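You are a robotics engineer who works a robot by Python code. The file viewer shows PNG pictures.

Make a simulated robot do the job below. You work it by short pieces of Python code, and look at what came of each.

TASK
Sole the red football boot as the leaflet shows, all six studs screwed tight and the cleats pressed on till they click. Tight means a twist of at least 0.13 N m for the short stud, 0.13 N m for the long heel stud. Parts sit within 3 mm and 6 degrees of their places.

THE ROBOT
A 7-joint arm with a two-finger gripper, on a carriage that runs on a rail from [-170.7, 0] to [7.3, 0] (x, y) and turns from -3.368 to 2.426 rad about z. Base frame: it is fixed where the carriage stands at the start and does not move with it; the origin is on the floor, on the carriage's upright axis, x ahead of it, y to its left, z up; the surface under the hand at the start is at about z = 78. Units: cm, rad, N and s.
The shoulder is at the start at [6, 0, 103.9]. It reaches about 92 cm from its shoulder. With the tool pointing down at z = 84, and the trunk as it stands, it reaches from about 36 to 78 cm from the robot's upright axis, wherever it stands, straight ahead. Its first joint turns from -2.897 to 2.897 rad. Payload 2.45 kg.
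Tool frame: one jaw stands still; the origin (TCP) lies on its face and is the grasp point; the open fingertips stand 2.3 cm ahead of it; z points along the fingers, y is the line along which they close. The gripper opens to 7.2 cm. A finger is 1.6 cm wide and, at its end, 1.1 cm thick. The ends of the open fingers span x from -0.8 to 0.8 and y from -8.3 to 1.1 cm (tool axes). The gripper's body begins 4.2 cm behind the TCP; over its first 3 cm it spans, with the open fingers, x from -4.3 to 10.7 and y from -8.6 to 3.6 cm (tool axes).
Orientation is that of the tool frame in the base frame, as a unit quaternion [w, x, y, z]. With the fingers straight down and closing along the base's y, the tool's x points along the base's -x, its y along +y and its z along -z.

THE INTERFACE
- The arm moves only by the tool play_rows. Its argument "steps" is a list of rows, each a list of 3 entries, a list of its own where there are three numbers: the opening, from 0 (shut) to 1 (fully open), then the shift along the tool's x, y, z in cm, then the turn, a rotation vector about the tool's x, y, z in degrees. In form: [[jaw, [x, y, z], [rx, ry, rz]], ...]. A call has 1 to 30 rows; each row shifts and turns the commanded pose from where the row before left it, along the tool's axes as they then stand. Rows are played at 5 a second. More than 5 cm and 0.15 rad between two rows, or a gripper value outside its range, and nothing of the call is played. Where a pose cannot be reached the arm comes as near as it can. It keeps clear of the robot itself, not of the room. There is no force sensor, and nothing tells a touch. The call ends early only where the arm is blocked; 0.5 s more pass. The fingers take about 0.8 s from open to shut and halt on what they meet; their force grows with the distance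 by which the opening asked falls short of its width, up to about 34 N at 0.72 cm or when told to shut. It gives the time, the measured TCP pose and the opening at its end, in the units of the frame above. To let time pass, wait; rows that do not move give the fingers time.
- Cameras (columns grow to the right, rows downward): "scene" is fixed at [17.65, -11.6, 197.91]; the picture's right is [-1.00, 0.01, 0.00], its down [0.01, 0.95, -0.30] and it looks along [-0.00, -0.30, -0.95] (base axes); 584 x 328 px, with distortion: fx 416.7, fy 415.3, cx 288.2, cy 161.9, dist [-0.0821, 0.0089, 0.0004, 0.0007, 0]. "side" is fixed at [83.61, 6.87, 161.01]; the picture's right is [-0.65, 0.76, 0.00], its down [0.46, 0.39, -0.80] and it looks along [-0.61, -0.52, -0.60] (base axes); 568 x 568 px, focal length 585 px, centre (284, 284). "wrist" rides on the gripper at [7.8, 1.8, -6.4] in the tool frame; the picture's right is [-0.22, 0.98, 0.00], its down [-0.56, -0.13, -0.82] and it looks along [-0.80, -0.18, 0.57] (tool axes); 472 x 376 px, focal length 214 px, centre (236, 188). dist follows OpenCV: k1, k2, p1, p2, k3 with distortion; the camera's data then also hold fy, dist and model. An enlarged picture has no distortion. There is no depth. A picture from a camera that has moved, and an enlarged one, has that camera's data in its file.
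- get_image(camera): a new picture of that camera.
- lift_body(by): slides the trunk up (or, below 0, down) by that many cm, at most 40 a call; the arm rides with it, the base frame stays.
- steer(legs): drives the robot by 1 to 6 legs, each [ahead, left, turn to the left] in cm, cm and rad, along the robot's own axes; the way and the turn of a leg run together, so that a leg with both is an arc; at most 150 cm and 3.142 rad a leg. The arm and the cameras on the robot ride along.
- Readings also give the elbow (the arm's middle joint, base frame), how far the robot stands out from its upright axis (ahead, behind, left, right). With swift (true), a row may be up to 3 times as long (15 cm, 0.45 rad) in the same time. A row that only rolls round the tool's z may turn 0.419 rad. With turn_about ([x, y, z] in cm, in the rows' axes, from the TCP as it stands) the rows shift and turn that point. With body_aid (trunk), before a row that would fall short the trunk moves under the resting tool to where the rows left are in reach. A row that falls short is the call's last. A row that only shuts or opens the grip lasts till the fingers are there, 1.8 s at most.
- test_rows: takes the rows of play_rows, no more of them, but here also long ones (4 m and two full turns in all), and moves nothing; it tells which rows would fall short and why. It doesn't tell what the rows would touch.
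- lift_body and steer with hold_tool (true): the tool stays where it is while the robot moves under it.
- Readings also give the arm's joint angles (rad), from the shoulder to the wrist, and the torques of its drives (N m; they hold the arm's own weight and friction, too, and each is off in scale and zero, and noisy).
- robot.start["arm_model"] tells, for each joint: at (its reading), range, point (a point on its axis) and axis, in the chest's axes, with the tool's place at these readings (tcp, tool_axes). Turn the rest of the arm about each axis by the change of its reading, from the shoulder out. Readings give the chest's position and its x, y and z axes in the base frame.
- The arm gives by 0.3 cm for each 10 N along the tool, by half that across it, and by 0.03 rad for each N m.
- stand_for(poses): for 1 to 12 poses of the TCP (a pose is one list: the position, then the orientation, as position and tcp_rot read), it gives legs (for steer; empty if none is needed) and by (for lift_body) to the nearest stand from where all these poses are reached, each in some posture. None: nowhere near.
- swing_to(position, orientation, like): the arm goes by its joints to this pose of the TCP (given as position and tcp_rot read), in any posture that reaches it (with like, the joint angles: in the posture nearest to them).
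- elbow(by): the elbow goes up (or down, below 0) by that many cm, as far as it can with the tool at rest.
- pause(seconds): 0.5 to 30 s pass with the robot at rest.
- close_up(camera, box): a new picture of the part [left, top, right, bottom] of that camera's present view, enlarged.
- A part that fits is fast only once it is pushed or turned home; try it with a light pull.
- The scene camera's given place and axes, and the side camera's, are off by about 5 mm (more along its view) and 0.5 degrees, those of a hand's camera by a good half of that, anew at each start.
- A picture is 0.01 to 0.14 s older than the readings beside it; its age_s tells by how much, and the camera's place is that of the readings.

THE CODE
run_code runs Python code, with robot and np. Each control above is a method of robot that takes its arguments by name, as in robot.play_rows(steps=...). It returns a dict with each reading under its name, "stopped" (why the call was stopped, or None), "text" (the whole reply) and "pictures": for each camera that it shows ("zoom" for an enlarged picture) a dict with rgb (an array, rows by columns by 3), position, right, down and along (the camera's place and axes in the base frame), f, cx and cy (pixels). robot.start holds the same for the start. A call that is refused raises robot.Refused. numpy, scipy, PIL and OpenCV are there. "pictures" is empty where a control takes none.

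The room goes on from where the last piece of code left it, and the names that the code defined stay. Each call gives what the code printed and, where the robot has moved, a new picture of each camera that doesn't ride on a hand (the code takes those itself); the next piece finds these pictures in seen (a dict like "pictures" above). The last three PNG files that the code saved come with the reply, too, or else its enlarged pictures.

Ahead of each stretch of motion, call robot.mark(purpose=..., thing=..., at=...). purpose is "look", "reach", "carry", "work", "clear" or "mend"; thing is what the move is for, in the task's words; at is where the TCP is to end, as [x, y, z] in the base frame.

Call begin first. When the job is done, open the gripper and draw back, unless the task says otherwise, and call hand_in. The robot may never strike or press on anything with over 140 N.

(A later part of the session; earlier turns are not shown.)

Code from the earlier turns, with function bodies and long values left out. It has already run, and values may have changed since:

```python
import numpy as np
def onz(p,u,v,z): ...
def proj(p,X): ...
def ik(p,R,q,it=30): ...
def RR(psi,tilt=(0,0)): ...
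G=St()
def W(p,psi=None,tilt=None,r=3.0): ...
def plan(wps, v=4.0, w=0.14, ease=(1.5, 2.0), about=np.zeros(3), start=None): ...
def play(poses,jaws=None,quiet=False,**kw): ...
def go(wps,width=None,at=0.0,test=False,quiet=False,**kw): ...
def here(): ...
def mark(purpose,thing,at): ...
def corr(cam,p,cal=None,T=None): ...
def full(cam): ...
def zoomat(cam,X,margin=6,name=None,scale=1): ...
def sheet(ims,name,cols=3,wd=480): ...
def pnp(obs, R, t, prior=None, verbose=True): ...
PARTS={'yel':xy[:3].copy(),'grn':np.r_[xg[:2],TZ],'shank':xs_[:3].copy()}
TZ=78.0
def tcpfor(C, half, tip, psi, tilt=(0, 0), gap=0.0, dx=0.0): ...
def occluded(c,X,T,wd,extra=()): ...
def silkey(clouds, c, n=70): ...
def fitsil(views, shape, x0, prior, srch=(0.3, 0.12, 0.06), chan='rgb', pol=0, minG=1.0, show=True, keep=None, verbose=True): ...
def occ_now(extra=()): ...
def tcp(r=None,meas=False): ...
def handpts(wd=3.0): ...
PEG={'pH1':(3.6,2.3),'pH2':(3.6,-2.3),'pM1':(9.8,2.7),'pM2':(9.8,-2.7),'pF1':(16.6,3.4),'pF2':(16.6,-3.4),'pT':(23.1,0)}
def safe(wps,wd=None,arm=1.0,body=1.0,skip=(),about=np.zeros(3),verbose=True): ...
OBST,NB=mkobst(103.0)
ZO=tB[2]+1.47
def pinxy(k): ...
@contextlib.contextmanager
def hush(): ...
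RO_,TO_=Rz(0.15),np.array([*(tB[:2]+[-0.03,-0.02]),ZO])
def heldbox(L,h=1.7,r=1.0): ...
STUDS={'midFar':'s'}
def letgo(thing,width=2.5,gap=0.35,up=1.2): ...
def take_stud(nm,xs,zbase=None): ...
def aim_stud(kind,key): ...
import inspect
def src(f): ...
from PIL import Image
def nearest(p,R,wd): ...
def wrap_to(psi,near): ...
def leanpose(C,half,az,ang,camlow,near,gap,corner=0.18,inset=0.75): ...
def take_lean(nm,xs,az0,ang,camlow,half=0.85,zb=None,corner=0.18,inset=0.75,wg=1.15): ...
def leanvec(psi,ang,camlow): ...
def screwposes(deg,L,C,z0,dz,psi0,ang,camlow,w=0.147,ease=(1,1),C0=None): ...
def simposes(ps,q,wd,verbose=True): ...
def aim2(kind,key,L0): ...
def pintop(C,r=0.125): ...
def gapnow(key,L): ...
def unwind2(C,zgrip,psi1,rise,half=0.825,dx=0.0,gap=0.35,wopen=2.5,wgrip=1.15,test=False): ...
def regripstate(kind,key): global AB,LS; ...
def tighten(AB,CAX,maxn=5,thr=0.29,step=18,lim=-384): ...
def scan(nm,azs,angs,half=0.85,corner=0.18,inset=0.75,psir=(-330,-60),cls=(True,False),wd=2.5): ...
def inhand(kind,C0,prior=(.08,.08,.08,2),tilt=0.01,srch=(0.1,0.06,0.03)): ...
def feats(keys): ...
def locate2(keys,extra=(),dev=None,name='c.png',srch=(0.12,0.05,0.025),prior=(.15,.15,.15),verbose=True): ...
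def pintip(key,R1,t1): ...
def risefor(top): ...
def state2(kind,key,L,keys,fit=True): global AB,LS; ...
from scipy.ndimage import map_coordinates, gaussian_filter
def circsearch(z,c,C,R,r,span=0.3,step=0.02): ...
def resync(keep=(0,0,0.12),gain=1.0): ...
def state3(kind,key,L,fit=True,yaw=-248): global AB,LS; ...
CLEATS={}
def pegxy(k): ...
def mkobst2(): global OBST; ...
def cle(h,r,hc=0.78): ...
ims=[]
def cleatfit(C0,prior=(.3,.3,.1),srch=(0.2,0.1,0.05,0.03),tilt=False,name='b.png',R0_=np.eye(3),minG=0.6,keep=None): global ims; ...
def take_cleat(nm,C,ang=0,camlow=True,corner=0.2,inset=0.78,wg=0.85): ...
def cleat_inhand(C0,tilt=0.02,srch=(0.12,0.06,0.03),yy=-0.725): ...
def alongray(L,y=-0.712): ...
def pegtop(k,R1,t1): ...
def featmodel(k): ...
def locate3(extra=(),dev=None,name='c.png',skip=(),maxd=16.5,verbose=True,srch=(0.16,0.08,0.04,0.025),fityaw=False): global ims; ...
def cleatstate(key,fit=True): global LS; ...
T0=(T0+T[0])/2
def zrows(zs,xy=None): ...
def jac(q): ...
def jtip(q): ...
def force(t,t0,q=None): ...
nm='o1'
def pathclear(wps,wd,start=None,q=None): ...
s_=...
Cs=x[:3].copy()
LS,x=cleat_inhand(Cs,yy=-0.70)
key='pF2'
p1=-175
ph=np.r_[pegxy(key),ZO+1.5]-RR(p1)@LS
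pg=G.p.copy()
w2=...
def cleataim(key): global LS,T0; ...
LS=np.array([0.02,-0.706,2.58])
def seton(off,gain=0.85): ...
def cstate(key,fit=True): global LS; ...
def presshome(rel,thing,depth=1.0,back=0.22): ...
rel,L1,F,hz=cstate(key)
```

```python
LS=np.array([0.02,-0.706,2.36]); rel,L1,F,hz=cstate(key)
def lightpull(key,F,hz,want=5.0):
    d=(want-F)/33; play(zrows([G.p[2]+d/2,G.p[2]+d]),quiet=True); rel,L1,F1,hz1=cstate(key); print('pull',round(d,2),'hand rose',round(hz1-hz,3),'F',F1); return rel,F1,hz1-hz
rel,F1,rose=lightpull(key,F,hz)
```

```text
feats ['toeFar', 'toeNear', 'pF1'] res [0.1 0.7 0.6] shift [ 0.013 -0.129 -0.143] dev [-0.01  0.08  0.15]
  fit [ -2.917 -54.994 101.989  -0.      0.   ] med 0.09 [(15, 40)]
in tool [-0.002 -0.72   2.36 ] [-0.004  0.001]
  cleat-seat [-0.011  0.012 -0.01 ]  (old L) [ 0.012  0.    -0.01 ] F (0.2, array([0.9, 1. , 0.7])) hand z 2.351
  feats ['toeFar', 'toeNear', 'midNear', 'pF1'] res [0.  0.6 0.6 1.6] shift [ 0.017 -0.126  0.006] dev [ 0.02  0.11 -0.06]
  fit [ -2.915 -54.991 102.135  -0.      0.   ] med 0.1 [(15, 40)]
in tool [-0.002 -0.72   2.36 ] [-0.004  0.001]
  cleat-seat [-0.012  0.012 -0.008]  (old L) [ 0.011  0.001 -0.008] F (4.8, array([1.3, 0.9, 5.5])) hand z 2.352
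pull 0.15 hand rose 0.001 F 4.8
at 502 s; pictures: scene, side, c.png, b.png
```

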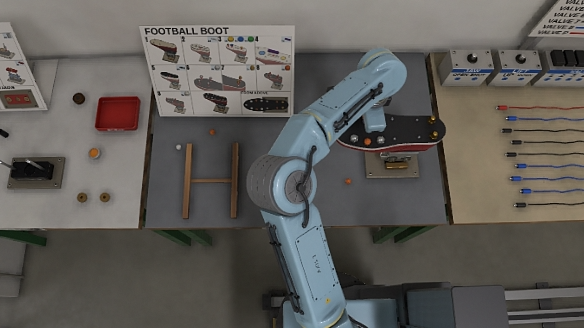

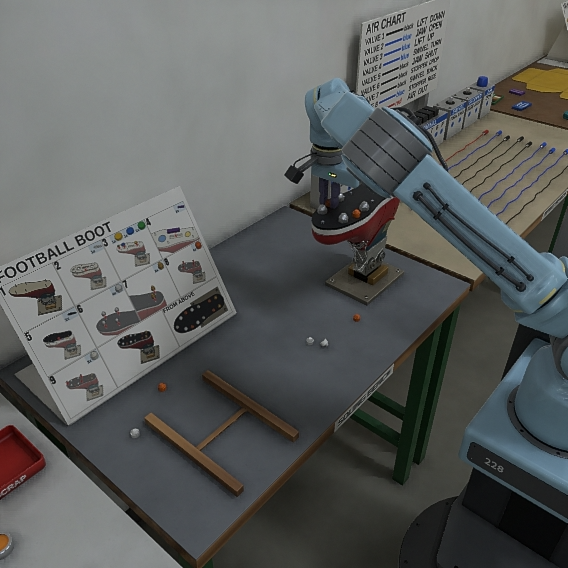

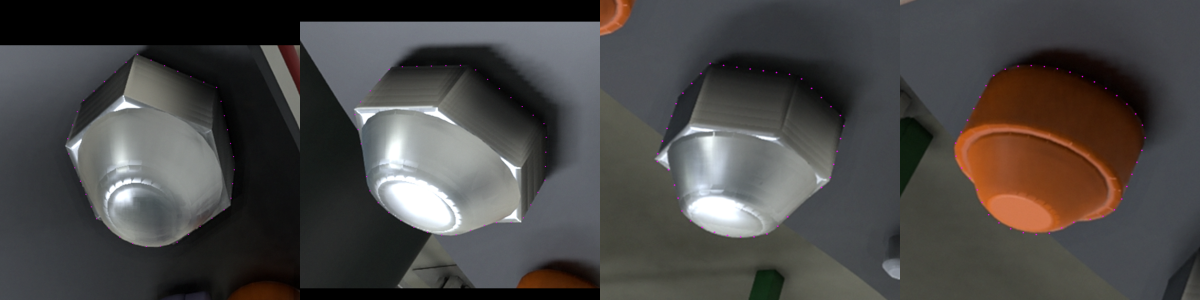

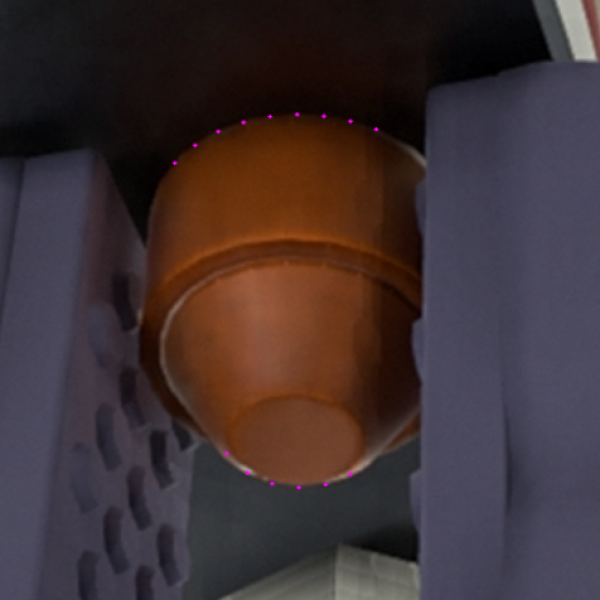

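```python
letgo('orange cleat',width=2.2,gap=0.35,up=1.7)
CLEATS[key]='o'; SKIPPEG=None; mkobst2(); print(force(G.last['joint torques'],T0)); resync(keep=(0,0,0.0))
nm='o3'; C=PARTS[nm]*[1,1,0]+[0,0,TZ]; ANG,CL=24,True; key='pH1'
pg,psi,tl=leanpose(C,0.75,50,ANG,CL,-130,0.35,corner=0.17,inset=0.35); pre=pg-RR(psi,tl)[:,2]*2.2
wps=[W(G.p+[1,1.5,2.0],G.psi+3,r=2),W([6,-40,108.5],psi,tl*0.5,r=5),W(pre+[3.5,3.5,12],psi,tl,r=6),W(pre,psi,tl)]
print(len(plan(wps,v=3.4,w=0.147))); q=safe(wps+[W(pg)],2.4,skip=[nm])
L0=RR(psi,tl).T@(C-pg)+[0,0.4,0]; print(L0)
SKIPPEG=key; mkobst2()
for p1 in (-130,-140,-150,-160):
    t1=leanvec(p1,ANG,CL); ph=np.r_[pegxy(key),ZO+1.5]-RR(p1,t1)@L0
    w2=[W(pg+[0.5,0.6,2],r=1.5),W(pg+[3,5,15],r=4),W([-2,-39,108],r=5),W(ph+[1,1.5,2],p1,t1,r=2),W(ph,p1,t1)]
    q2,ok=simposes(plan(w2,v=2,w=0.1,start=(pg,psi,tl)),q,1.4)
    P,n=handpts(2.2); pe=ph-[0,0,1.5]; X=P@RR(p1,t1).T+pe
    gs=np.r_[pinxy('heelNear'),ZO]; Xs=X[n:][X[n:,2]<ZO+2.2]; print(p1,'gold stud to fingers',np.round((np.hypot(*(Xs[:,:2]-gs[:2]).T)-np.interp(Xs[:,2]-ZO,[0,0.9,0.91,2.1],[0.98,0.98,0.8,0.5])).min(),2),'body',np.round(OBST.query(X[:n])[0].min(),1))
SKIPPEG=None; mkobst2()
```

```text
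(1.3, array([ 0.4, -0.1,  1.4]))
resync [ 0.12  0.08 -0.05]
15
  n 31 {'fore': (3.7, 30), 'wrist': (2.9, 30), 'flange': (3.4, 30), 'body': (2.6, 24), 'fing': (1.3, 30)} q [ 1.61  0.81  0.    2.23  0.95 -0.4  -0.1 ] lim [1.25 1.2  1.17 0.23 1.68 1.22 2.6 ]
   parts {}
[ 0.529 -0.7    2.598]
  n 25 {'fore': (3.9, 0), 'wrist': (3.2, 0), 'flange': (3.3, 2), 'body': (2.6, 4), 'fing': (1.1, 24)} q [ 1.16  0.64 -1.12  1.86  0.62  0.79 -0.59] lim [1.26 1.26 1.07 0.2  1.61 2.06 2.41] err 0.0 dq 0.3
-130 gold stud to fingers 0.36 body 4.8
  n 25 {'fore': (3.9, 0), 'wrist': (3.2, 0), 'flange': (3.3, 2), 'body': (2.6, 4), 'fing': (1.4, 24)} q [ 1.1   0.71 -1.22  1.84  0.6   0.85 -0.41] lim [1.26 1.26 1.06 0.2  1.6  2.   2.43] err 0.0 dq 0.3
-140 gold stud to fingers 0.78 body 3.5
  n 25 {'fore': (3.9, 0), 'wrist': (3.2, 0), 'flange': (3.3, 2), 'body': (2.6, 4), 'fing': (1.4, 0)} q [ 1.07  0.79 -1.3   1.8   0.58  0.93 -0.25] lim [1.26 1.26 1.05 0.2  1.6  1.92 2.43] err 0.0 dq 0.3
-150 gold stud to fingers 1.11 body 2.7
  n 25 {'fore': (3.9, 0), 'wrist': (3.2, 0), 'flange': (3.3, 2), 'body': (2.6, 4), 'fing': (1.4, 0)} q [ 1.05  0.87 -1.37  1.76  0.54  1.03 -0.09] lim [1.26 1.19 1.05 0.2  1.6  1.82 2.43] err 0.0 dq 0.3
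-160 gold stud to fingers 1.39 body 2.5
at 503 s; pictures: scene, side
```

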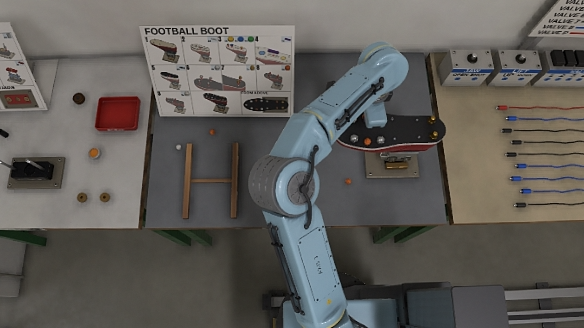

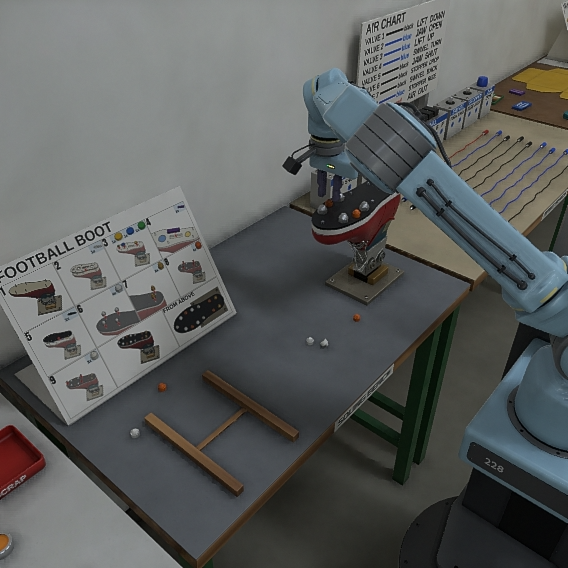

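```python
def qpath(wps,start=None,q=None,v=3.4,w=0.147):
    ps=plan(wps,v=v,w=w,ease=(1.5,3),start=start); q=np.array(G.last['joint angles']) if q is None else q; Q=[q]; prev=start or here()
    for p,a,t in ps:
        for s in (0.25,0.5,0.75,1): q=ik(prev[0]+(p-prev[0])*s,RR(prev[1]+(a-prev[1])*s,prev[2]+(t-prev[2])*s),q)
        Q.append(q); prev=(p,a,t)
    return np.array(Q)
for az,ang in ((50,24),(40,26),(30,28),(20,31)):
    pg,psi,tl=leanpose(C,0.75,az,ang,CL,-130,0.35,corner=0.17,inset=0.35); pre=pg-RR(psi,tl)[:,2]*2.2
    wps=[W(G.p+[1,1.5,2.0],G.psi+3,r=2),W([8,-42,108.5],psi,tl*0.5,r=5),W(pre+[4.5,2.5,12],psi,tl,r=6),W(pre,psi,tl)]
    Q=qpath(wps+[W(pg)]); print(az,ang,'max dq',np.round(np.abs(np.diff(Q,axis=0)).max(0),2))
    try: safe(wps+[W(pg)],2.4,skip=[nm])
    except Exception as e: print(e)
    if az in (50,30): print(np.round(Q[::2],2))
```

```text
50 24 max dq [0.29 0.07 0.32 0.12 0.19 0.23 0.12]
  n 31 {'fore': (3.7, 30), 'wrist': (2.9, 30), 'flange': (3.3, 27), 'body': (2.4, 23), 'fing': (1.3, 30)} q [ 1.62  0.81  0.01  2.23  0.96 -0.4  -0.11] lim [1.25 1.2  1.2  0.25 1.65 1.22 2.58]
   parts {}
[[ 1.1   0.89 -1.2   1.44  0.34  1.64  0.23]
 [ 1.01  0.81 -1.22  1.54  0.31  1.58  0.16]
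 [ 0.8   0.69 -1.27  1.77  0.32  1.34  0.03]
 [ 0.56  0.58 -1.34  1.96  0.31  1.11 -0.06]
 [ 0.48  0.58 -1.3   2.17  0.49  0.76 -0.12]
 [ 0.64  0.61 -1.07  2.28  0.8   0.42 -0.22]
 [ 1.06  0.59 -0.56  2.31  1.17  0.02 -0.4 ]
 [ 1.49  0.69 -0.1   2.28  1.03 -0.3  -0.19]
 [ 1.6   0.8  -0.01  2.23  0.95 -0.39 -0.1 ]]
40 26 max dq [0.26 0.06 0.32 0.13 0.18 0.24 0.14]
  n 31 {'fore': (3.5, 30), 'wrist': (2.8, 30), 'flange': (3.3, 27), 'body': (2.2, 23), 'fing': (1.4, 0)} q [ 1.47  0.83 -0.13  2.2   1.07 -0.36 -0.  ] lim [1.4  1.2  1.14 0.28 1.57 1.22 2.72]
   parts {}
30 28 max dq [0.29 0.06 0.36 0.13 0.22 0.3  0.16]
  n 31 {'fore': (3.2, 30), 'wrist': (2.4, 30), 'flange': (3.1, 26), 'body': (2.1, 23), 'fing': (1.4, 0)} q [ 1.33  0.86 -0.27  2.17  1.32 -0.29 -0.05] lim [1.54 1.17 1.09 0.32 1.38 1.22 2.73]
   parts {'w3': 2.0}
[[ 1.1   0.89 -1.2   1.44  0.34  1.64  0.23]
 [ 0.99  0.81 -1.24  1.55  0.31  1.58  0.18]
 [ 0.73  0.73 -1.35  1.79  0.33  1.34  0.16]
 [ 0.44  0.7  -1.47  2.02  0.36  1.1   0.15]
 [ 0.44  0.8  -1.39  2.17  0.6   0.8   0.14]
 [ 0.55  0.87 -1.21  2.24  0.88  0.53  0.07]
 [ 0.76  0.89 -0.94  2.24  1.19  0.28 -0.08]
 [ 1.22  0.83 -0.37  2.19  1.39 -0.21 -0.14]
 [ 1.3   0.87 -0.3   2.17  1.29 -0.27 -0.03]]
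20 31 max dq [0.14 0.07 0.09 0.13 0.12 0.14 0.07]
  n 31 {'fore': (3.1, 30), 'wrist': (2.3, 30), 'flange': (3.0, 26), 'body': (2.1, 23), 'fing': (1.4, 0)} q [ 0.84  1.14 -0.9   2.12  1.38  0.3  -0.03] lim [1.78 0.92 1.04 0.37 1.48 1.22 2.72]
   parts {'w1': 2.6, 'w3': 1.1}
at 503 s; pictures: none, as the robot has not moved
```

```python
ANG=25
pg,psi,tl=leanpose(C,0.75,42,ANG,CL,-130,0.35,corner=0.17,inset=0.35); pre=pg-RR(psi,tl)[:,2]*2.3
wps=[W(G.p+[1,1.5,2.0],G.psi+3,r=2),W([7,-41,108.5],psi,tl*0.5,r=5),W(pre+[4.5,3.2,12],psi,tl,r=6),W(pre,psi,tl)]
safe(wps+[W(pg)],2.5,skip=[nm],arm=1.5,body=1.5)
mark('reach','orange cleat',pg); go(wps,width=2.5,v=2.9,w=0.147,ease=(1.5,3))
dv=tcp(meas=True)[0]-G.p; x=cleatfit(C-dv); print(dv,x-C+dv)
```

```text
n 31 {'fore': (3.4, 30), 'wrist': (2.7, 30), 'flange': (3.2, 28), 'body': (2.5, 23), 'fing': (1.4, 0)} q [ 1.5   0.82 -0.1   2.2   1.05 -0.35 -0.04] lim [1.36 1.2  1.14 0.26 1.6  1.22 2.69]
   parts {}
t 507.6 pos [  0.43 -44.55  82.66] err [-0.11 -0.16 -0.01] rot err [ 0.06 -0.21  0.16] w 2.49 stopped None
   q [1.435, 0.768, -0.169, 2.231, 1.068, -0.288, -0.068] tq [0.6, -21.39, -1.33, -3.49, -0.15, -0.5, 0.04] elbow [9.6, -30.5, 130.55] chest [0.01, -0.08, 103.93]
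  fit [ -1.271 -44.575  77.915] med 0.19 [(43, 43)]
[-0.179 -0.131  0.035] [-0.077 -0.075 -0.051]
at 508 s; pictures: scene, side, b.png
```

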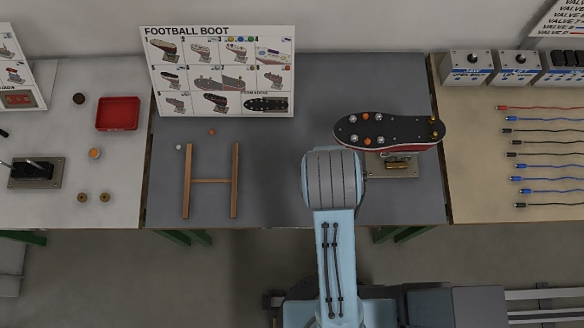

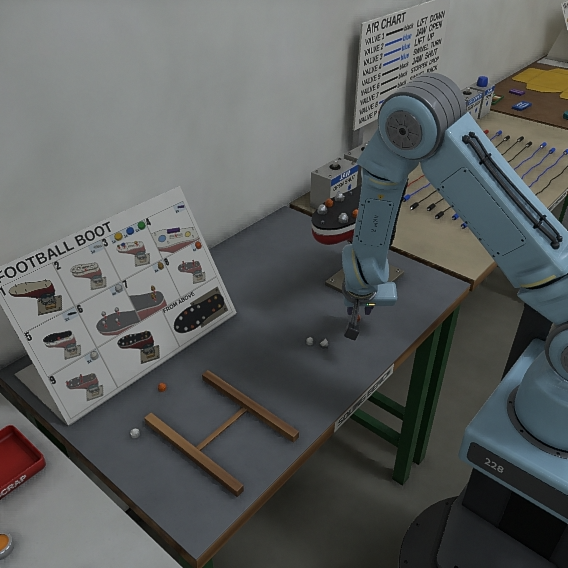

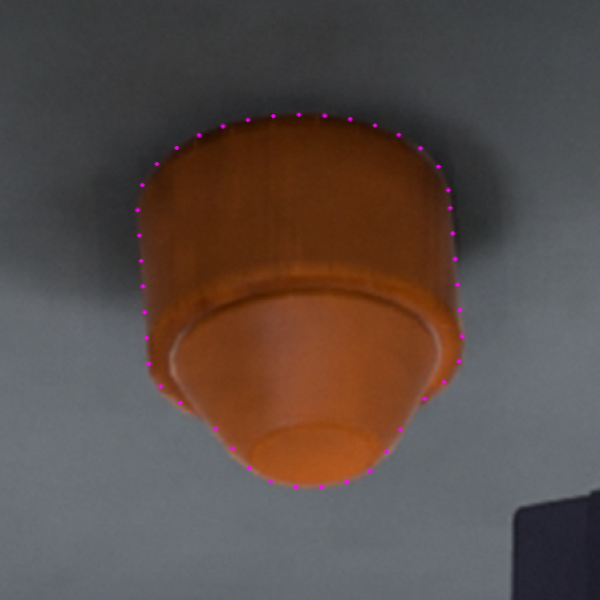

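```python
Cs=x[:3].copy(); take_cleat(nm,Cs+[0,0,0.02],ANG,CL,corner=0.18,inset=0.38,wg=0.7); LS,x=cleat_inhand(Cs,yy=-0.70); print(tcp(meas=True)[0]-G.p, RR(G.psi,G.tilt).T@(Cs-G.p))
key='pH1'; SKIPPEG=key; mkobst2()
p1=-147; t1=leanvec(p1,ANG,CL); ph=np.r_[pegxy(key),ZO+1.4]-RR(p1,t1)@LS; pg=G.p.copy()
w2=[W(pg+[0.7,0.7,2],r=1.5),W(pg+[3.5,4.5,15],r=4),W([0,-39.5,108.5],r=5),W(ph+[1,1.5,2.2],p1,t1,r=2),W(ph,p1,t1)]
q=safe(w2,arm=1.5,body=1.5); Q=qpath(w2,v=3); print(len(Q),np.round(np.abs(np.diff(Q,axis=0)).max(0),2))
```

```text
t 510.0 pos [ -0.26 -44.92  80.57] err [-0.05 -0.13  0.04] rot err [ 0.01 -0.14  0.01] w 1.32 stopped None
   q [1.494, 0.82, -0.115, 2.21, 1.016, -0.34, -0.009] tq [0.53, -21.36, -1.35, -3.42, -0.07, -0.49, 0.0] elbow [7.79, -32.26, 128.97] chest [0.01, -0.07, 103.93]
  fit [ -1.256 -44.773  77.829   0.002   0.001] med 0.11 [(23, 45)]
in tool [ 0.437 -0.717  2.771] [0.102 0.059]
[-0.064 -0.074  0.105] [ 0.52  -0.87   2.642]
  n 32 {'fore': (4.2, 0), 'wrist': (3.5, 0), 'flange': (3.4, 2), 'body': (2.5, 5), 'fing': (1.7, 31)} q [ 1.07  0.74 -1.25  1.83  0.56  0.85 -0.25] lim [1.4  1.27 1.01 0.23 1.59 2.   2.62]
   parts {}
19 [0.26 0.07 0.32 0.07 0.16 0.21 0.14]
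at 510 s; pictures: scene, side, b.png
```

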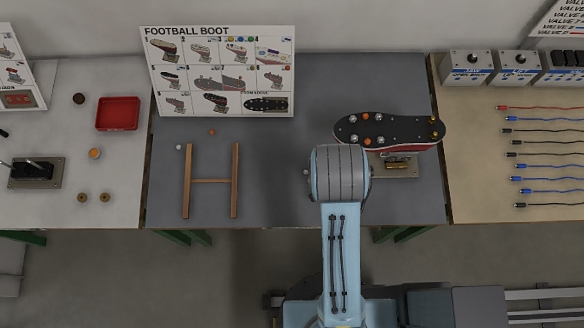

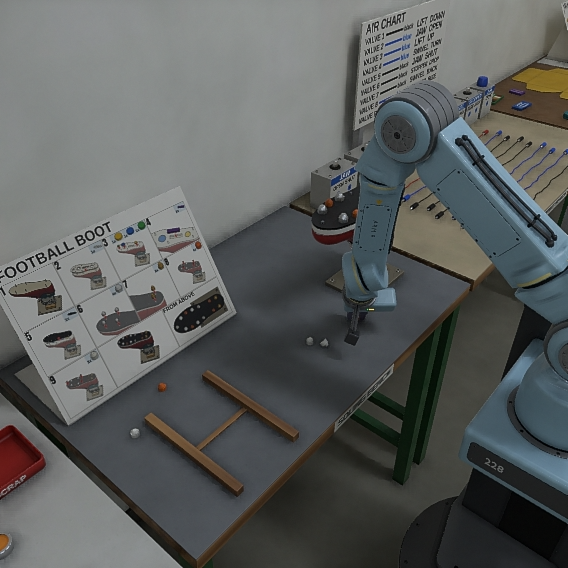

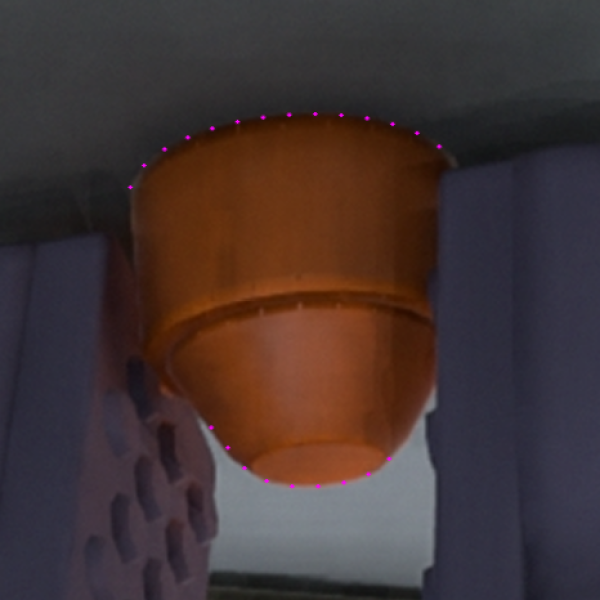

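```python
LS=np.array([0.52,-0.687,2.67]); ph=np.r_[pegxy(key),ZO+1.4]-RR(p1,t1)@LS
w2[-2:]=[W(ph+[1,1.5,2.2],p1,t1,r=2),W(ph,p1,t1)]
mark('carry','orange cleat',ph-[0,0,1.4]); go(w2,v=3.0,w=0.147,ease=(2,3.5))
s_=inspect.getsource(cleataim).replace("srch=(0.1,0.05,0.03))","srch=(0.1,0.05,0.03),tilt=0.004)"); exec(s_)
L0=LS.copy(); off=cleataim(key); print(L0,LS,alongray(LS,-0.68))
```

```text
t 514.4 pos [-15.12 -49.42 106.15] err [-0.11  0.01 -0.03] rot err [-0.27  0.1  -0.22] w 1.37 stopped None
   q [1.08, 0.742, -1.241, 1.829, 0.567, 0.836, -0.246] tq [0.48, -17.73, -7.39, -7.57, -0.11, -0.57, 0.03] elbow [16.21, -26.95, 132.79] chest [0.01, -0.07, 103.96]
  fit [-16.017 -49.236 103.49    0.     -0.   ] med 0.09 [(24, 45)]
in tool [ 0.474 -0.717  2.747] [ 0.006 -0.015]
   {'pH1': array([0.139, 0.103]), 'pH2': array([0.143, 0.178]), 'pM2': array([-0.099, -0.13 ])}
  feats ['pH1', 'pH2', 'pM2'] res [0.2 0.7 0.4] shift [0.105 0.027 0.022] dev [-0.13  0.02 -0.05]
peg [-15.828 -49.183 102.589] cleat-seat [-0.188 -0.053  1.401]
[ 0.52  -0.687  2.67 ] [ 0.474 -0.717  2.747] [ 0.581 -0.68   2.612]
at 514 s; pictures: scene, side, b.png, c.png
```

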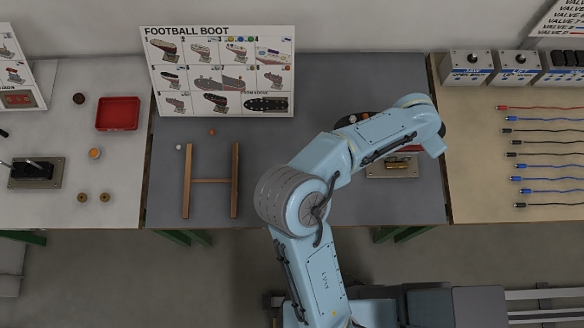

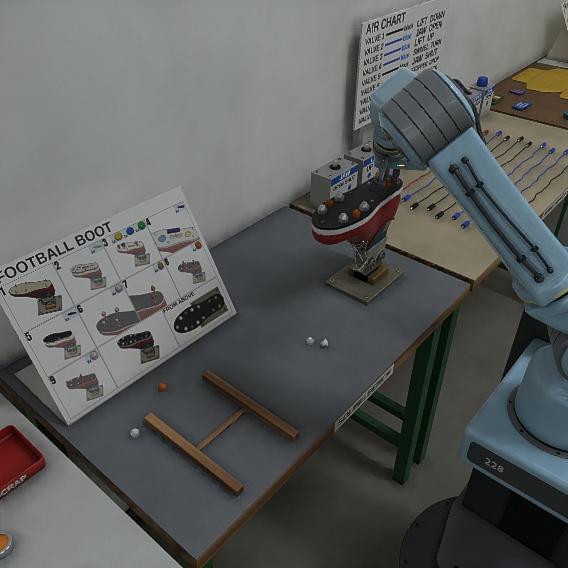

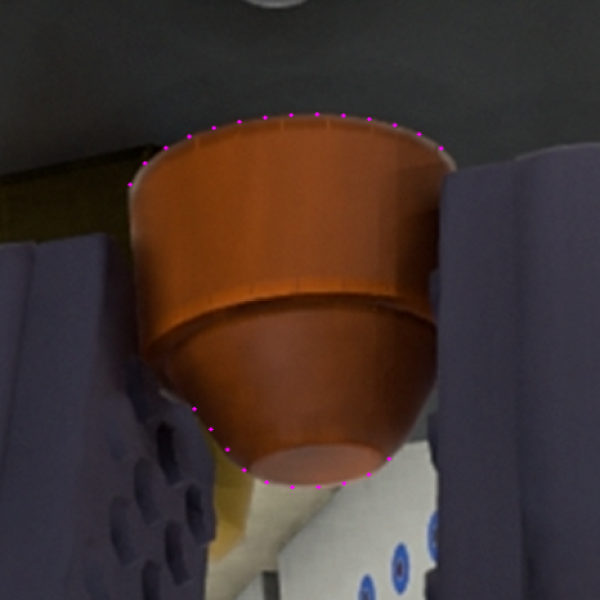

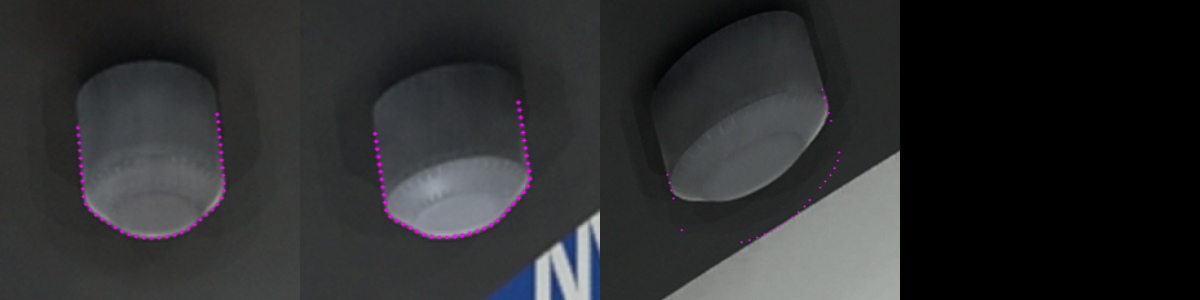

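```python
R1,t1=locate3(heldbox(LS,1.3,0.75),dev=[-0.13,0.0,0.06],srch=(0.08,0.04,0.025),maxd=19); xp=pegtop(key,R1,t1); p,R=tcp()
for L_ in (LS,alongray(LS,-0.70)): print(L_,p+R@L_-xp+[0,0,0.5])
Image.fromarray(robot.get_image(camera='wrist')['pictures']['wrist']['rgb']).resize((944,752)).save('a.png')
```

```text
{'pH1': array([-0.038,  0.025]), 'pH2': array([-0.033,  0.023]), 'pM2': array([-0.029,  0.016])}
  feats ['pH1', 'pH2', 'pM2'] res [0.1 0.1 0. ] shift [ 0.107  0.03  -0.051] dev [-0.13  0.    0.06]
[ 0.474 -0.717  2.747] [-0.193 -0.054  1.403]
[ 0.523 -0.7    2.685] [-0.124 -0.029  1.438]
at 514 s; pictures: c.png, a.png
```

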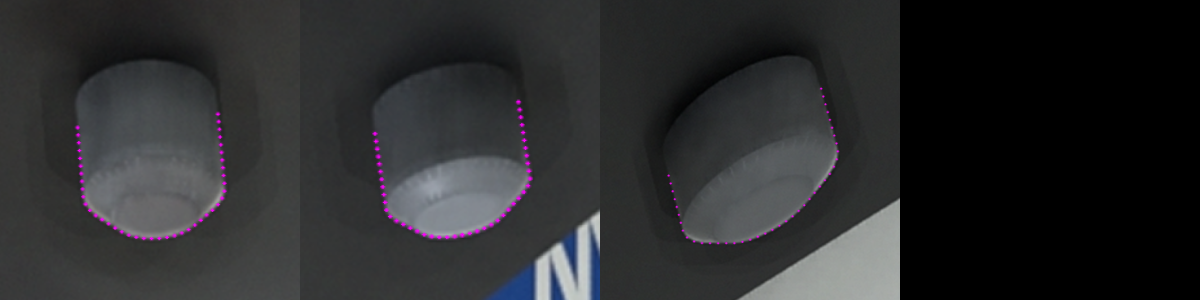

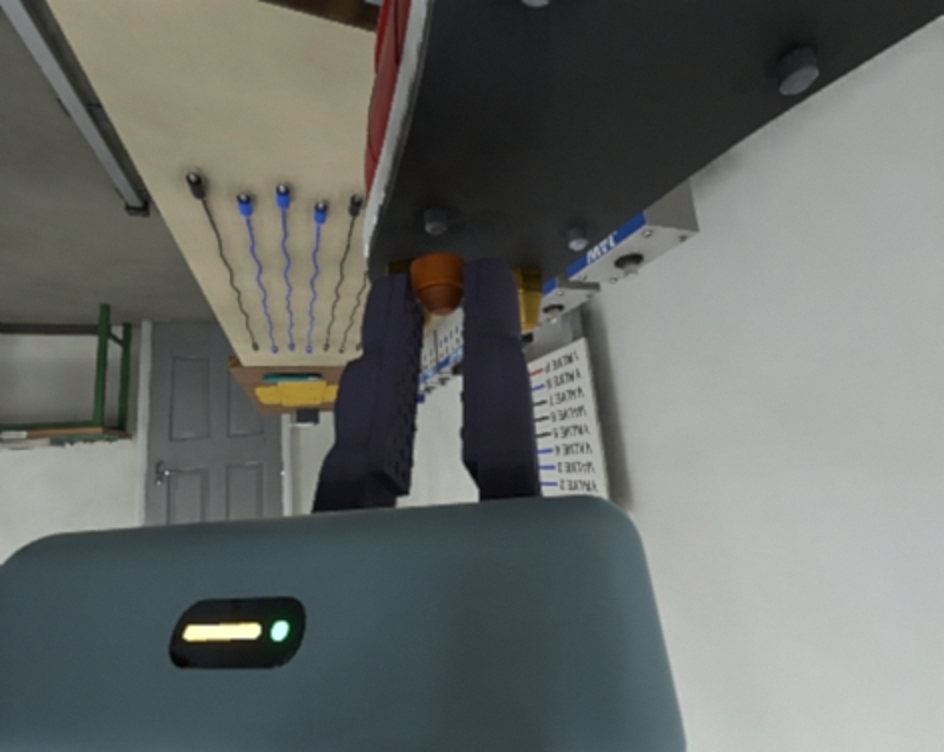

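```python
LS=alongray(LS,-0.704)
def give(F):
    R=RR(G.psi,G.tilt); return R@np.diag([0.015,0.015,0.03])@R.T@np.array([0,0,F],float)
def presshome(rel,thing,Fp=24,Fb=4):
    pc=G.p-[0,0,max(rel[2],0)]; mark('work',thing,pc)
    return play([(pc+give(-f),G.psi,G.tilt.copy()) for f in (4,15,Fp,Fp,14,Fb)],quiet=True)
def lightpull(key,F,hz,want=5.0):
    d=give(want-F); play([(G.p+d*s,G.psi,G.tilt.copy()) for s in (0.5,1)],quiet=True); rel,L1,F1,hz1=cstate(key); print('pull',np.round(d,2),'hand rose',round(hz1-hz,3),'F',F1); return rel,F1,hz1-hz
def cstate(key,seated=False,**kw):
    global LS
    p,R=tcp(); R1,t1=locate3(heldbox(LS,1.3,0.75),skip=[key],verbose=False,**kw); s=pegtop(key,R1,t1)-[0,0,0.5]
    C0=p+R@LS
    if C0[2]<s[2]: C0[2]=s[2]
    L,x=cleat_inhand(C0,yy=LS[1],srch=(0.1,0.05,0.03),tilt=0.004); rel=p+R@L-s; F=force(G.last['joint torques'],T0)
    print('  cleat-seat',rel,' (old L)',p+R@LS-s,'F',F,'hand z',round(p[2]-s[2],3)); return rel,L,F[0],p[2]-s[2]
seton(np.array([-0.14,-0.035,1.43])); rel,L1,F,hz=cstate(key,srch=(0.1,0.05,0.025))
```

```text
feats ['pH2', 'pM1', 'pM2'] res [1.5 0.4 0.7] shift [ 0.202 -0.044 -0.087] dev [-0.21  0.09  0.08]
  fit [-15.867 -49.195 102.107  -0.      0.   ] med 0.09 [(24, 45)]
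in tool [ 0.492 -0.711  2.708] [-0.011  0.004]
  cleat-seat [-0.091  0.122  0.102]  (old L) [-0.069  0.127  0.101] F (-1.0, array([-0.5,  0. , -1.3])) hand z 2.763
at 516 s; pictures: scene, side, c.png, b.png
```

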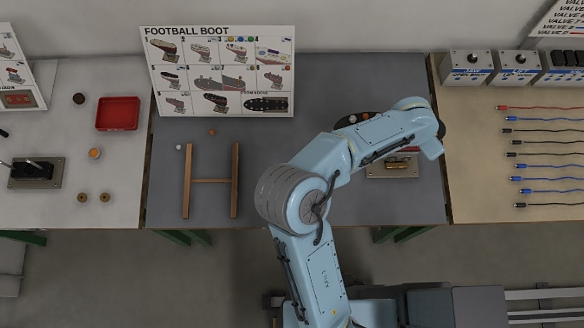

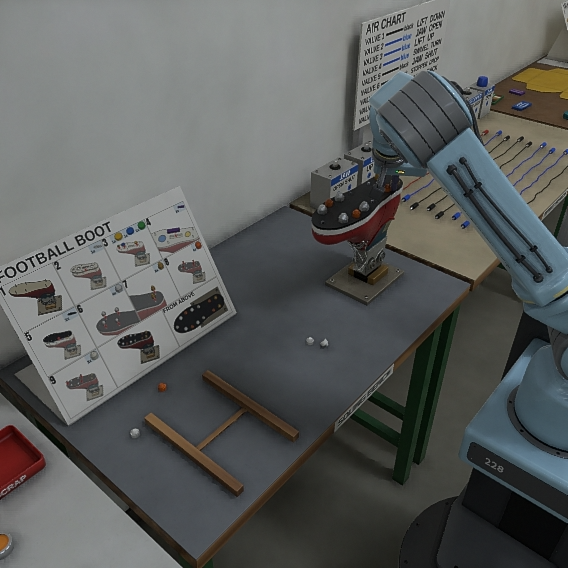

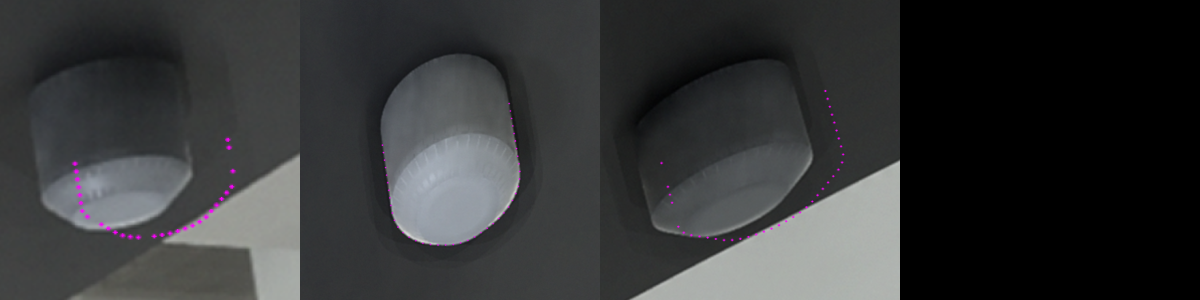

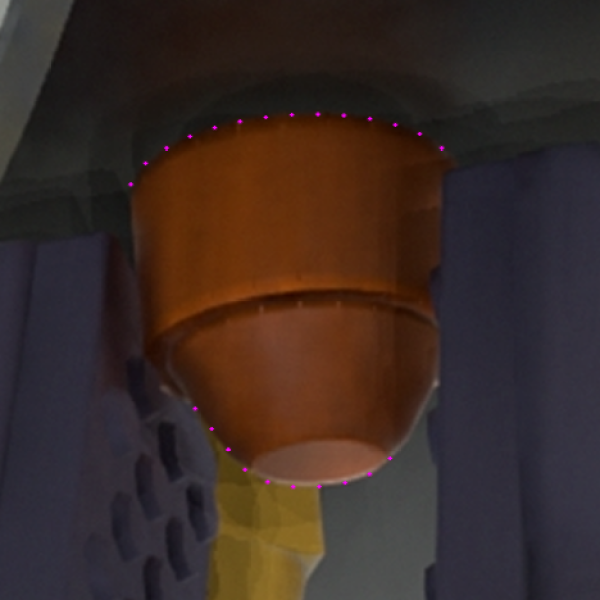

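```python
def scoremap(z,c,cl,keepf=None,occ=None,span=0.4,step=0.02):
    P=np.vstack(cl); I,J,L,n=silkey(cl,c); X=P[I]*(1-L)+P[J]*L; ok=np.ones(len(X),bool)
    if keepf is not None: ok&=keepf(X)
    if occ is not None: ok&=~occluded(c,X,*occ)
    X=X[ok]; n=n[ok]; uv=proj(c,X); px=c['f']/((X.mean(0)-c['position'])@c['along'])
    g=np.log(gaussian_filter(z['rgb'].astype(float),(1,1,0))+8); a=np.arange(-span,span+1e-6,step)*px; D=np.stack(np.meshgrid(a,a,indexing='ij'),-1).reshape(-1,2)
    h=max(1.5,0.018*px); Q=uv[None]+D[:,None]
    samp=lambda Q: np.stack([map_coordinates(g[...,k],[Q[...,1]-0.5,Q[...,0]-0.5],order=1,mode='nearest') for k in range(3)],-1)
    e=np.linalg.norm(samp(Q+n*h)-samp(Q-n*h),axis=-1); return np.minimum(e,0.3).mean(1).reshape(len(a),len(a)),a,X.mean(0)
def jointshift(maps,span=0.24,step=0.02,pw=0.01):
    a=np.arange(-span,span+1e-6,step); D=np.stack(np.meshgrid(a,a,a,indexing='ij'),-1).reshape(-1,3); sc=-pw*(D**2).sum(1)/0.15**2*len(maps)**0.5*0.5
    for (S,ax,X0),c in maps:
        d=proj(c,X0+D)-proj(c,X0); sc=sc+map_coordinates(S,((d-ax[0])/(ax[1]-ax[0])).T,order=1,mode='constant',cval=0)
    return D[sc.argmax()]
def locate3(extra=(),dev=None,name='c.png',skip=(),maxd=17.5,verbose=True,srch=(0.05,0.03,0.02)):
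    global ims
    dev=tcp(meas=True)[0]-G.p if dev is None else np.array(dev); T=tcp(); wd=G.last['width']; fc=full('wrist'); ob={}; ims=[]; ds={}; FS=[]
    for k in list(STUDS)+list(PEG):
        if k in skip: continue
        cl,X=featmodel(k); C=TO_-dev+RO_@X; P=np.vstack(cl)+C; uv=proj(fc,P)
        if (C-fc['position'])@fc['along']<2 or np.linalg.norm(C-fc['position'])>maxd or uv.min()<2 or uv[:,0].max()>470 or uv[:,1].max()>374: continue
        if occluded(fc,P[::5],T,wd,extra).mean()>0.3: continue
        z=zoomat('wrist',np.vstack([P[::3]+d for d in ([.2,.2,.2],[-.2,-.2,-.2],[.2,-.2,0],[-.2,.2,0])]),6); c=corr('wrist',z); bare=k in PEG and k not in CLEATS
        FS.append((k,cl,X,z,c,bare,scoremap(z,c,[a+C for a in cl],(lambda Xs,C=C:Xs[:,2]>C[2]+0.06) if bare else None,occ_now(extra))))
    dev=dev-jointshift([(f[6],f[4]) for f in FS])
    for k,cl,X,z,c,bare,_ in FS:
        C=TO_-dev+RO_@X; P=np.vstack(cl)+C; M=(P.min(0)+P.max(0))/2
        try:
            with hush(): x=fitsil([(z,c,occ_now(extra))],lambda x:[a+x[:3] for a in cl],C,[.06,.06,.02],srch=srch,minG=0.5,keep=(lambda Xs,x,c_:Xs[:,2]>x[2]+0.06) if bare else None)
        except Exception as e: print('  fail',k,e); continue
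        m=M-C; ob[k]=(c,X+m,proj(c,x[:3]+m)[0],1.0); ds[k]=np.round(onz(c,*proj(c,x[:3]+m)[0],M[2])-M,3)[:2]
    if name and ims: sheet(ims,name,cols=4,wd=300)
    if verbose: print('  ',ds)
    cen=np.mean([v[1] for v in ob.values()],0)
    R1,t1=pnp([(c,X-cen,uv,s) for c,X,uv,s in ob.values()],RO_,TO_-dev+RO_@cen,prior=np.array([.15,.15,.12,.003,.003,.003]),verbose=False); t1=t1-R1@cen
    print('  feats',list(ob),'res',np.round([np.linalg.norm(proj(c,t1+R1@X)[0]-uv) for c,X,uv,s in ob.values()],1),'shift',t1+R1@cen-TO_-RO_@cen,'dev',np.round(dev,2))
    return R1,t1
rel,L1,F,hz=cstate(key)
```

```text
feats ['pH2', 'pM1', 'pM2'] res [0.  0.1 0.1] shift [ 0.133 -0.022 -0.144] dev [-0.13  0.03  0.14]
  fit [-15.869 -49.195 102.107  -0.      0.   ] med 0.1 [(24, 45)]
in tool [ 0.49  -0.712  2.709] [-0.011  0.004]
  cleat-seat [-0.072  0.036  0.115]  (old L) [-0.048  0.042  0.115] F (-1.0, array([-0.5,  0. , -1.3])) hand z 2.776
at 516 s; pictures: c.png, b.png
```

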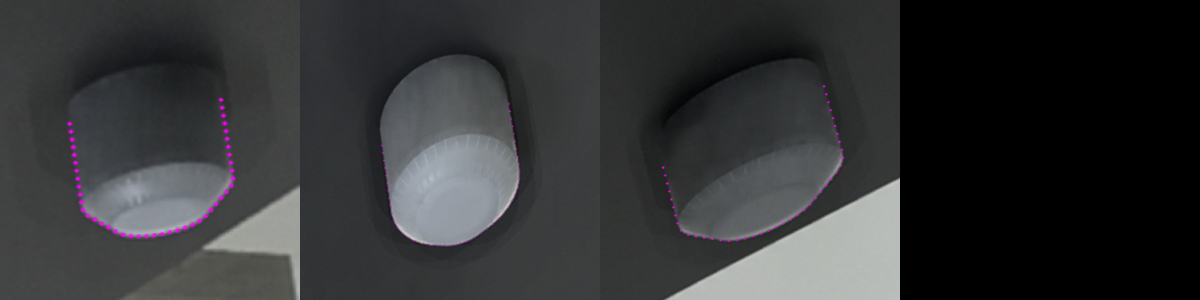

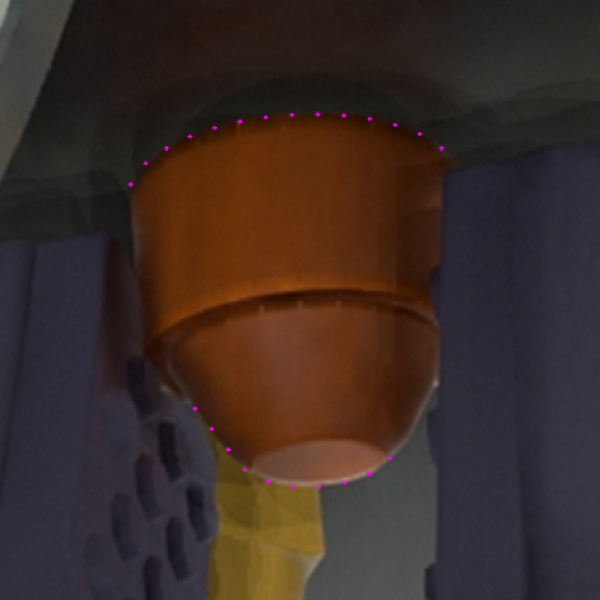

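```python
def presshome(rel,thing,Fp=24,Fb=5):
    pc=G.p-[0.6*rel[0],0.6*rel[1],max(rel[2],0)]; mark('work',thing,pc)
    return play([(pc+give(-f),G.psi,G.tilt.copy()) for f in (4,15,Fp,Fp,14,Fb)],quiet=True)
presshome(np.array([-0.055,0.04,0.115]),'orange cleat'); rel,L1,F,hz=cstate(key)
```

```text
feats ['pH2', 'pM1', 'pM2'] res [0.2 0.  0.1] shift [ 0.103 -0.027 -0.268] dev [-0.1   0.02  0.27]
  fit [-15.883 -49.248 101.852  -0.      0.   ] med 0.13 [(24, 45)]
in tool [ 0.473 -0.712  2.723] [-0.009  0.001]
  cleat-seat [-0.056 -0.012 -0.014]  (old L) [-0.014  0.005 -0.009] F (-4.7, array([ 0. ,  1. , -4.3])) hand z 2.65
at 517 s; pictures: scene, side, c.png, b.png
```

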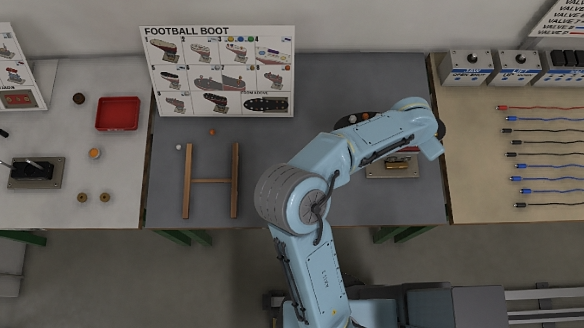

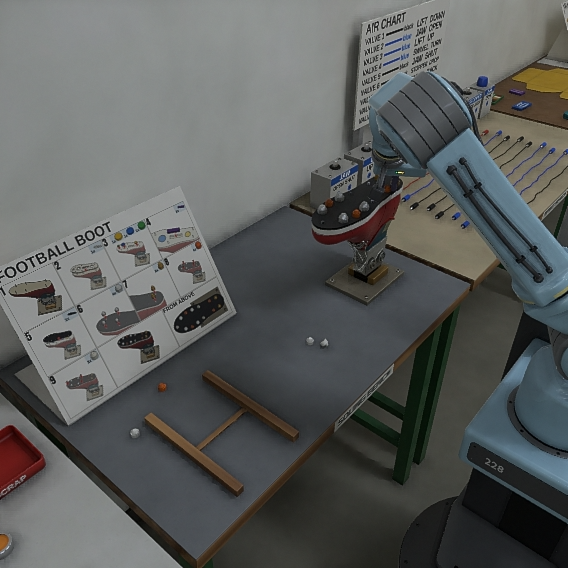

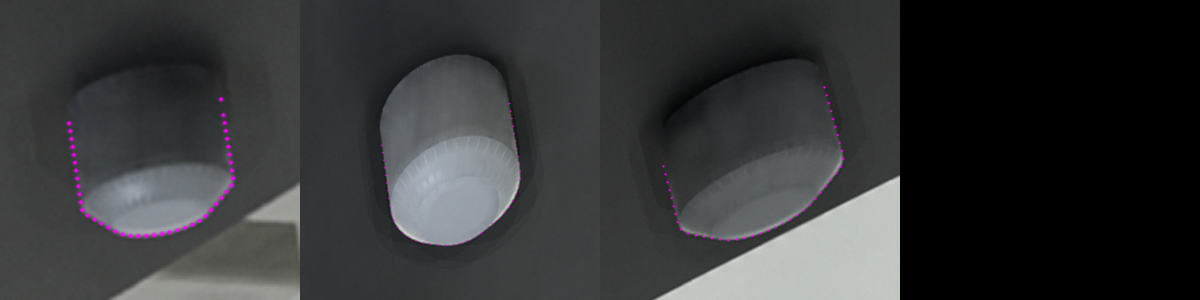

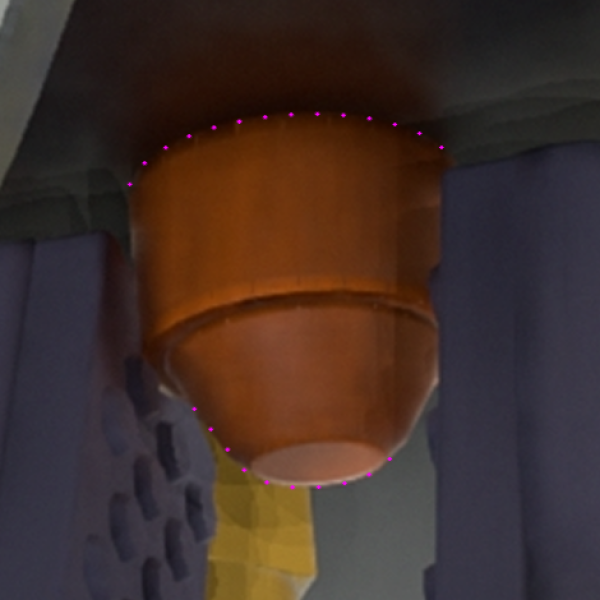

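```python
rel,F1,rose=lightpull(key,F,hz)
```

```text
feats ['pH2', 'pM1', 'pM2'] res [0.1 0.1 0.1] shift [ 0.158  0.008 -0.003] dev [-0.17 -0.02 -0.01]
  fit [-15.832 -49.216 102.116   0.      0.   ] med 0.14 [(24, 45)]
in tool [ 0.472 -0.712  2.722] [0.005 0.004]
  cleat-seat [-0.059 -0.013 -0.014]  (old L) [-0.017  0.005 -0.01 ] F (2.0, array([3.9, 1.8, 5. ])) hand z 2.651
pull [0.05 0.03 0.27] hand rose 0.0 F 2.0
at 518 s; pictures: scene, side, c.png, b.png
```

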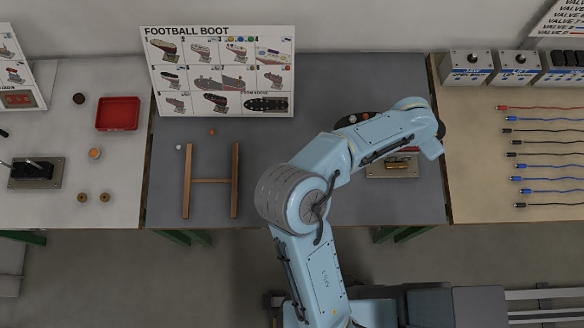

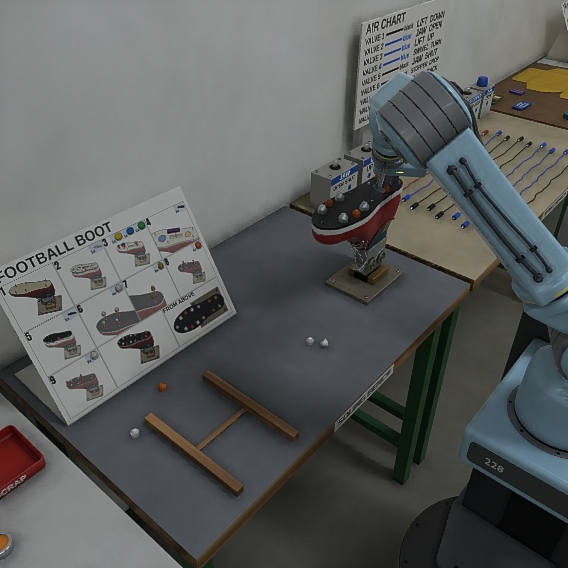

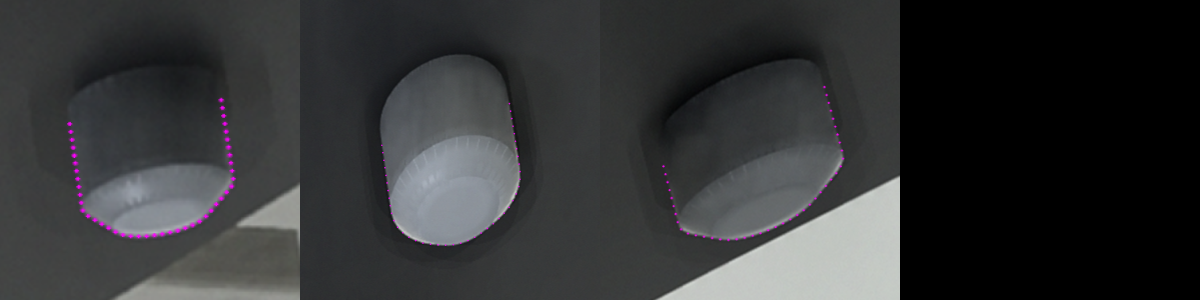

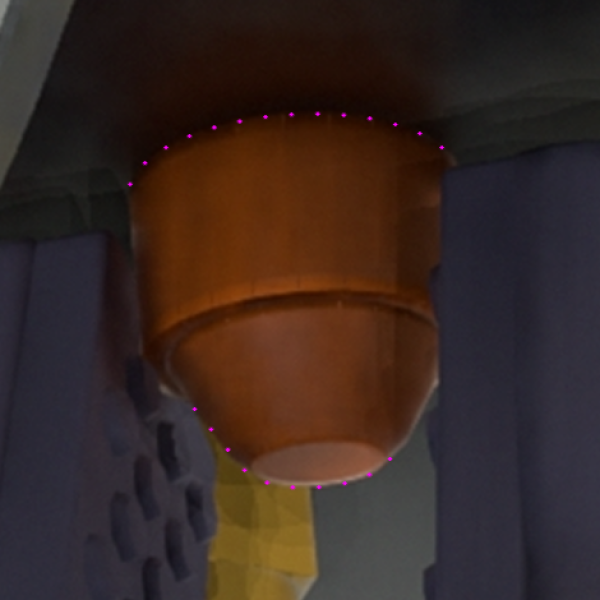

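```python
letgo('orange cleat',width=2.2,gap=0.35,up=1.9)
CLEATS[key]='o'; SKIPPEG=None; mkobst2(); print(force(G.last['joint torques'],T0)); resync(keep=(0,0,0.0),gain=0.7)
nm='o4'; C=PARTS[nm]*[1,1,0]+[0,0,TZ]; ANG,CL=0,True; key='pH2'
for psi in (-150,-165,-180):
    pg=tcpfor(C,0.75,0.25,psi,gap=0.35); pre=pg+[0,0,1.9]
    wps=[W(G.p+[2,0.5,2.2],G.psi,G.tilt*0.9,r=2),W([15,-49,108],psi,(0,0),r=12),W(pre+[-2,4.0,9],psi,r=6),W(pre,psi,(0,0))]
    print(psi,len(plan(wps,v=3.8,w=0.147)))
    try: safe(wps+[W(pg)],2.5,skip=[nm],arm=1.5,body=1.5)
    except Exception as e: print(e)
```

```text
(-0.5, array([-0.8, -0.9, -1.3]))
resync [-0.01  0.03  0.05]
-150 20
  n 48 {'flange': (5.2, 47), 'body': (3.2, 47), 'fing': (2.3, 10)} q [ 0.78  1.49 -1.06  0.73  0.66  1.56  0.73] lim [1.82 0.57 1.24 0.69 2.2  1.28 2.27]
   parts {}
-165 20
  n 48 {'flange': (5.1, 47), 'body': (3.3, 47), 'fing': (2.3, 10)} q [ 0.77  1.51 -1.15  0.73  0.73  1.6   0.95] lim [1.82 0.55 1.21 0.7  2.13 1.23 2.05]
   parts {}
-180 20
  n 48 {'flange': (5.1, 47), 'body': (3.6, 47), 'fing': (2.3, 10)} q [ 0.76  1.54 -1.23  0.74  0.8   1.64  1.18] lim [1.82 0.52 1.16 0.71 2.06 1.17 1.83]
   parts {}
at 519 s; pictures: scene, side
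```

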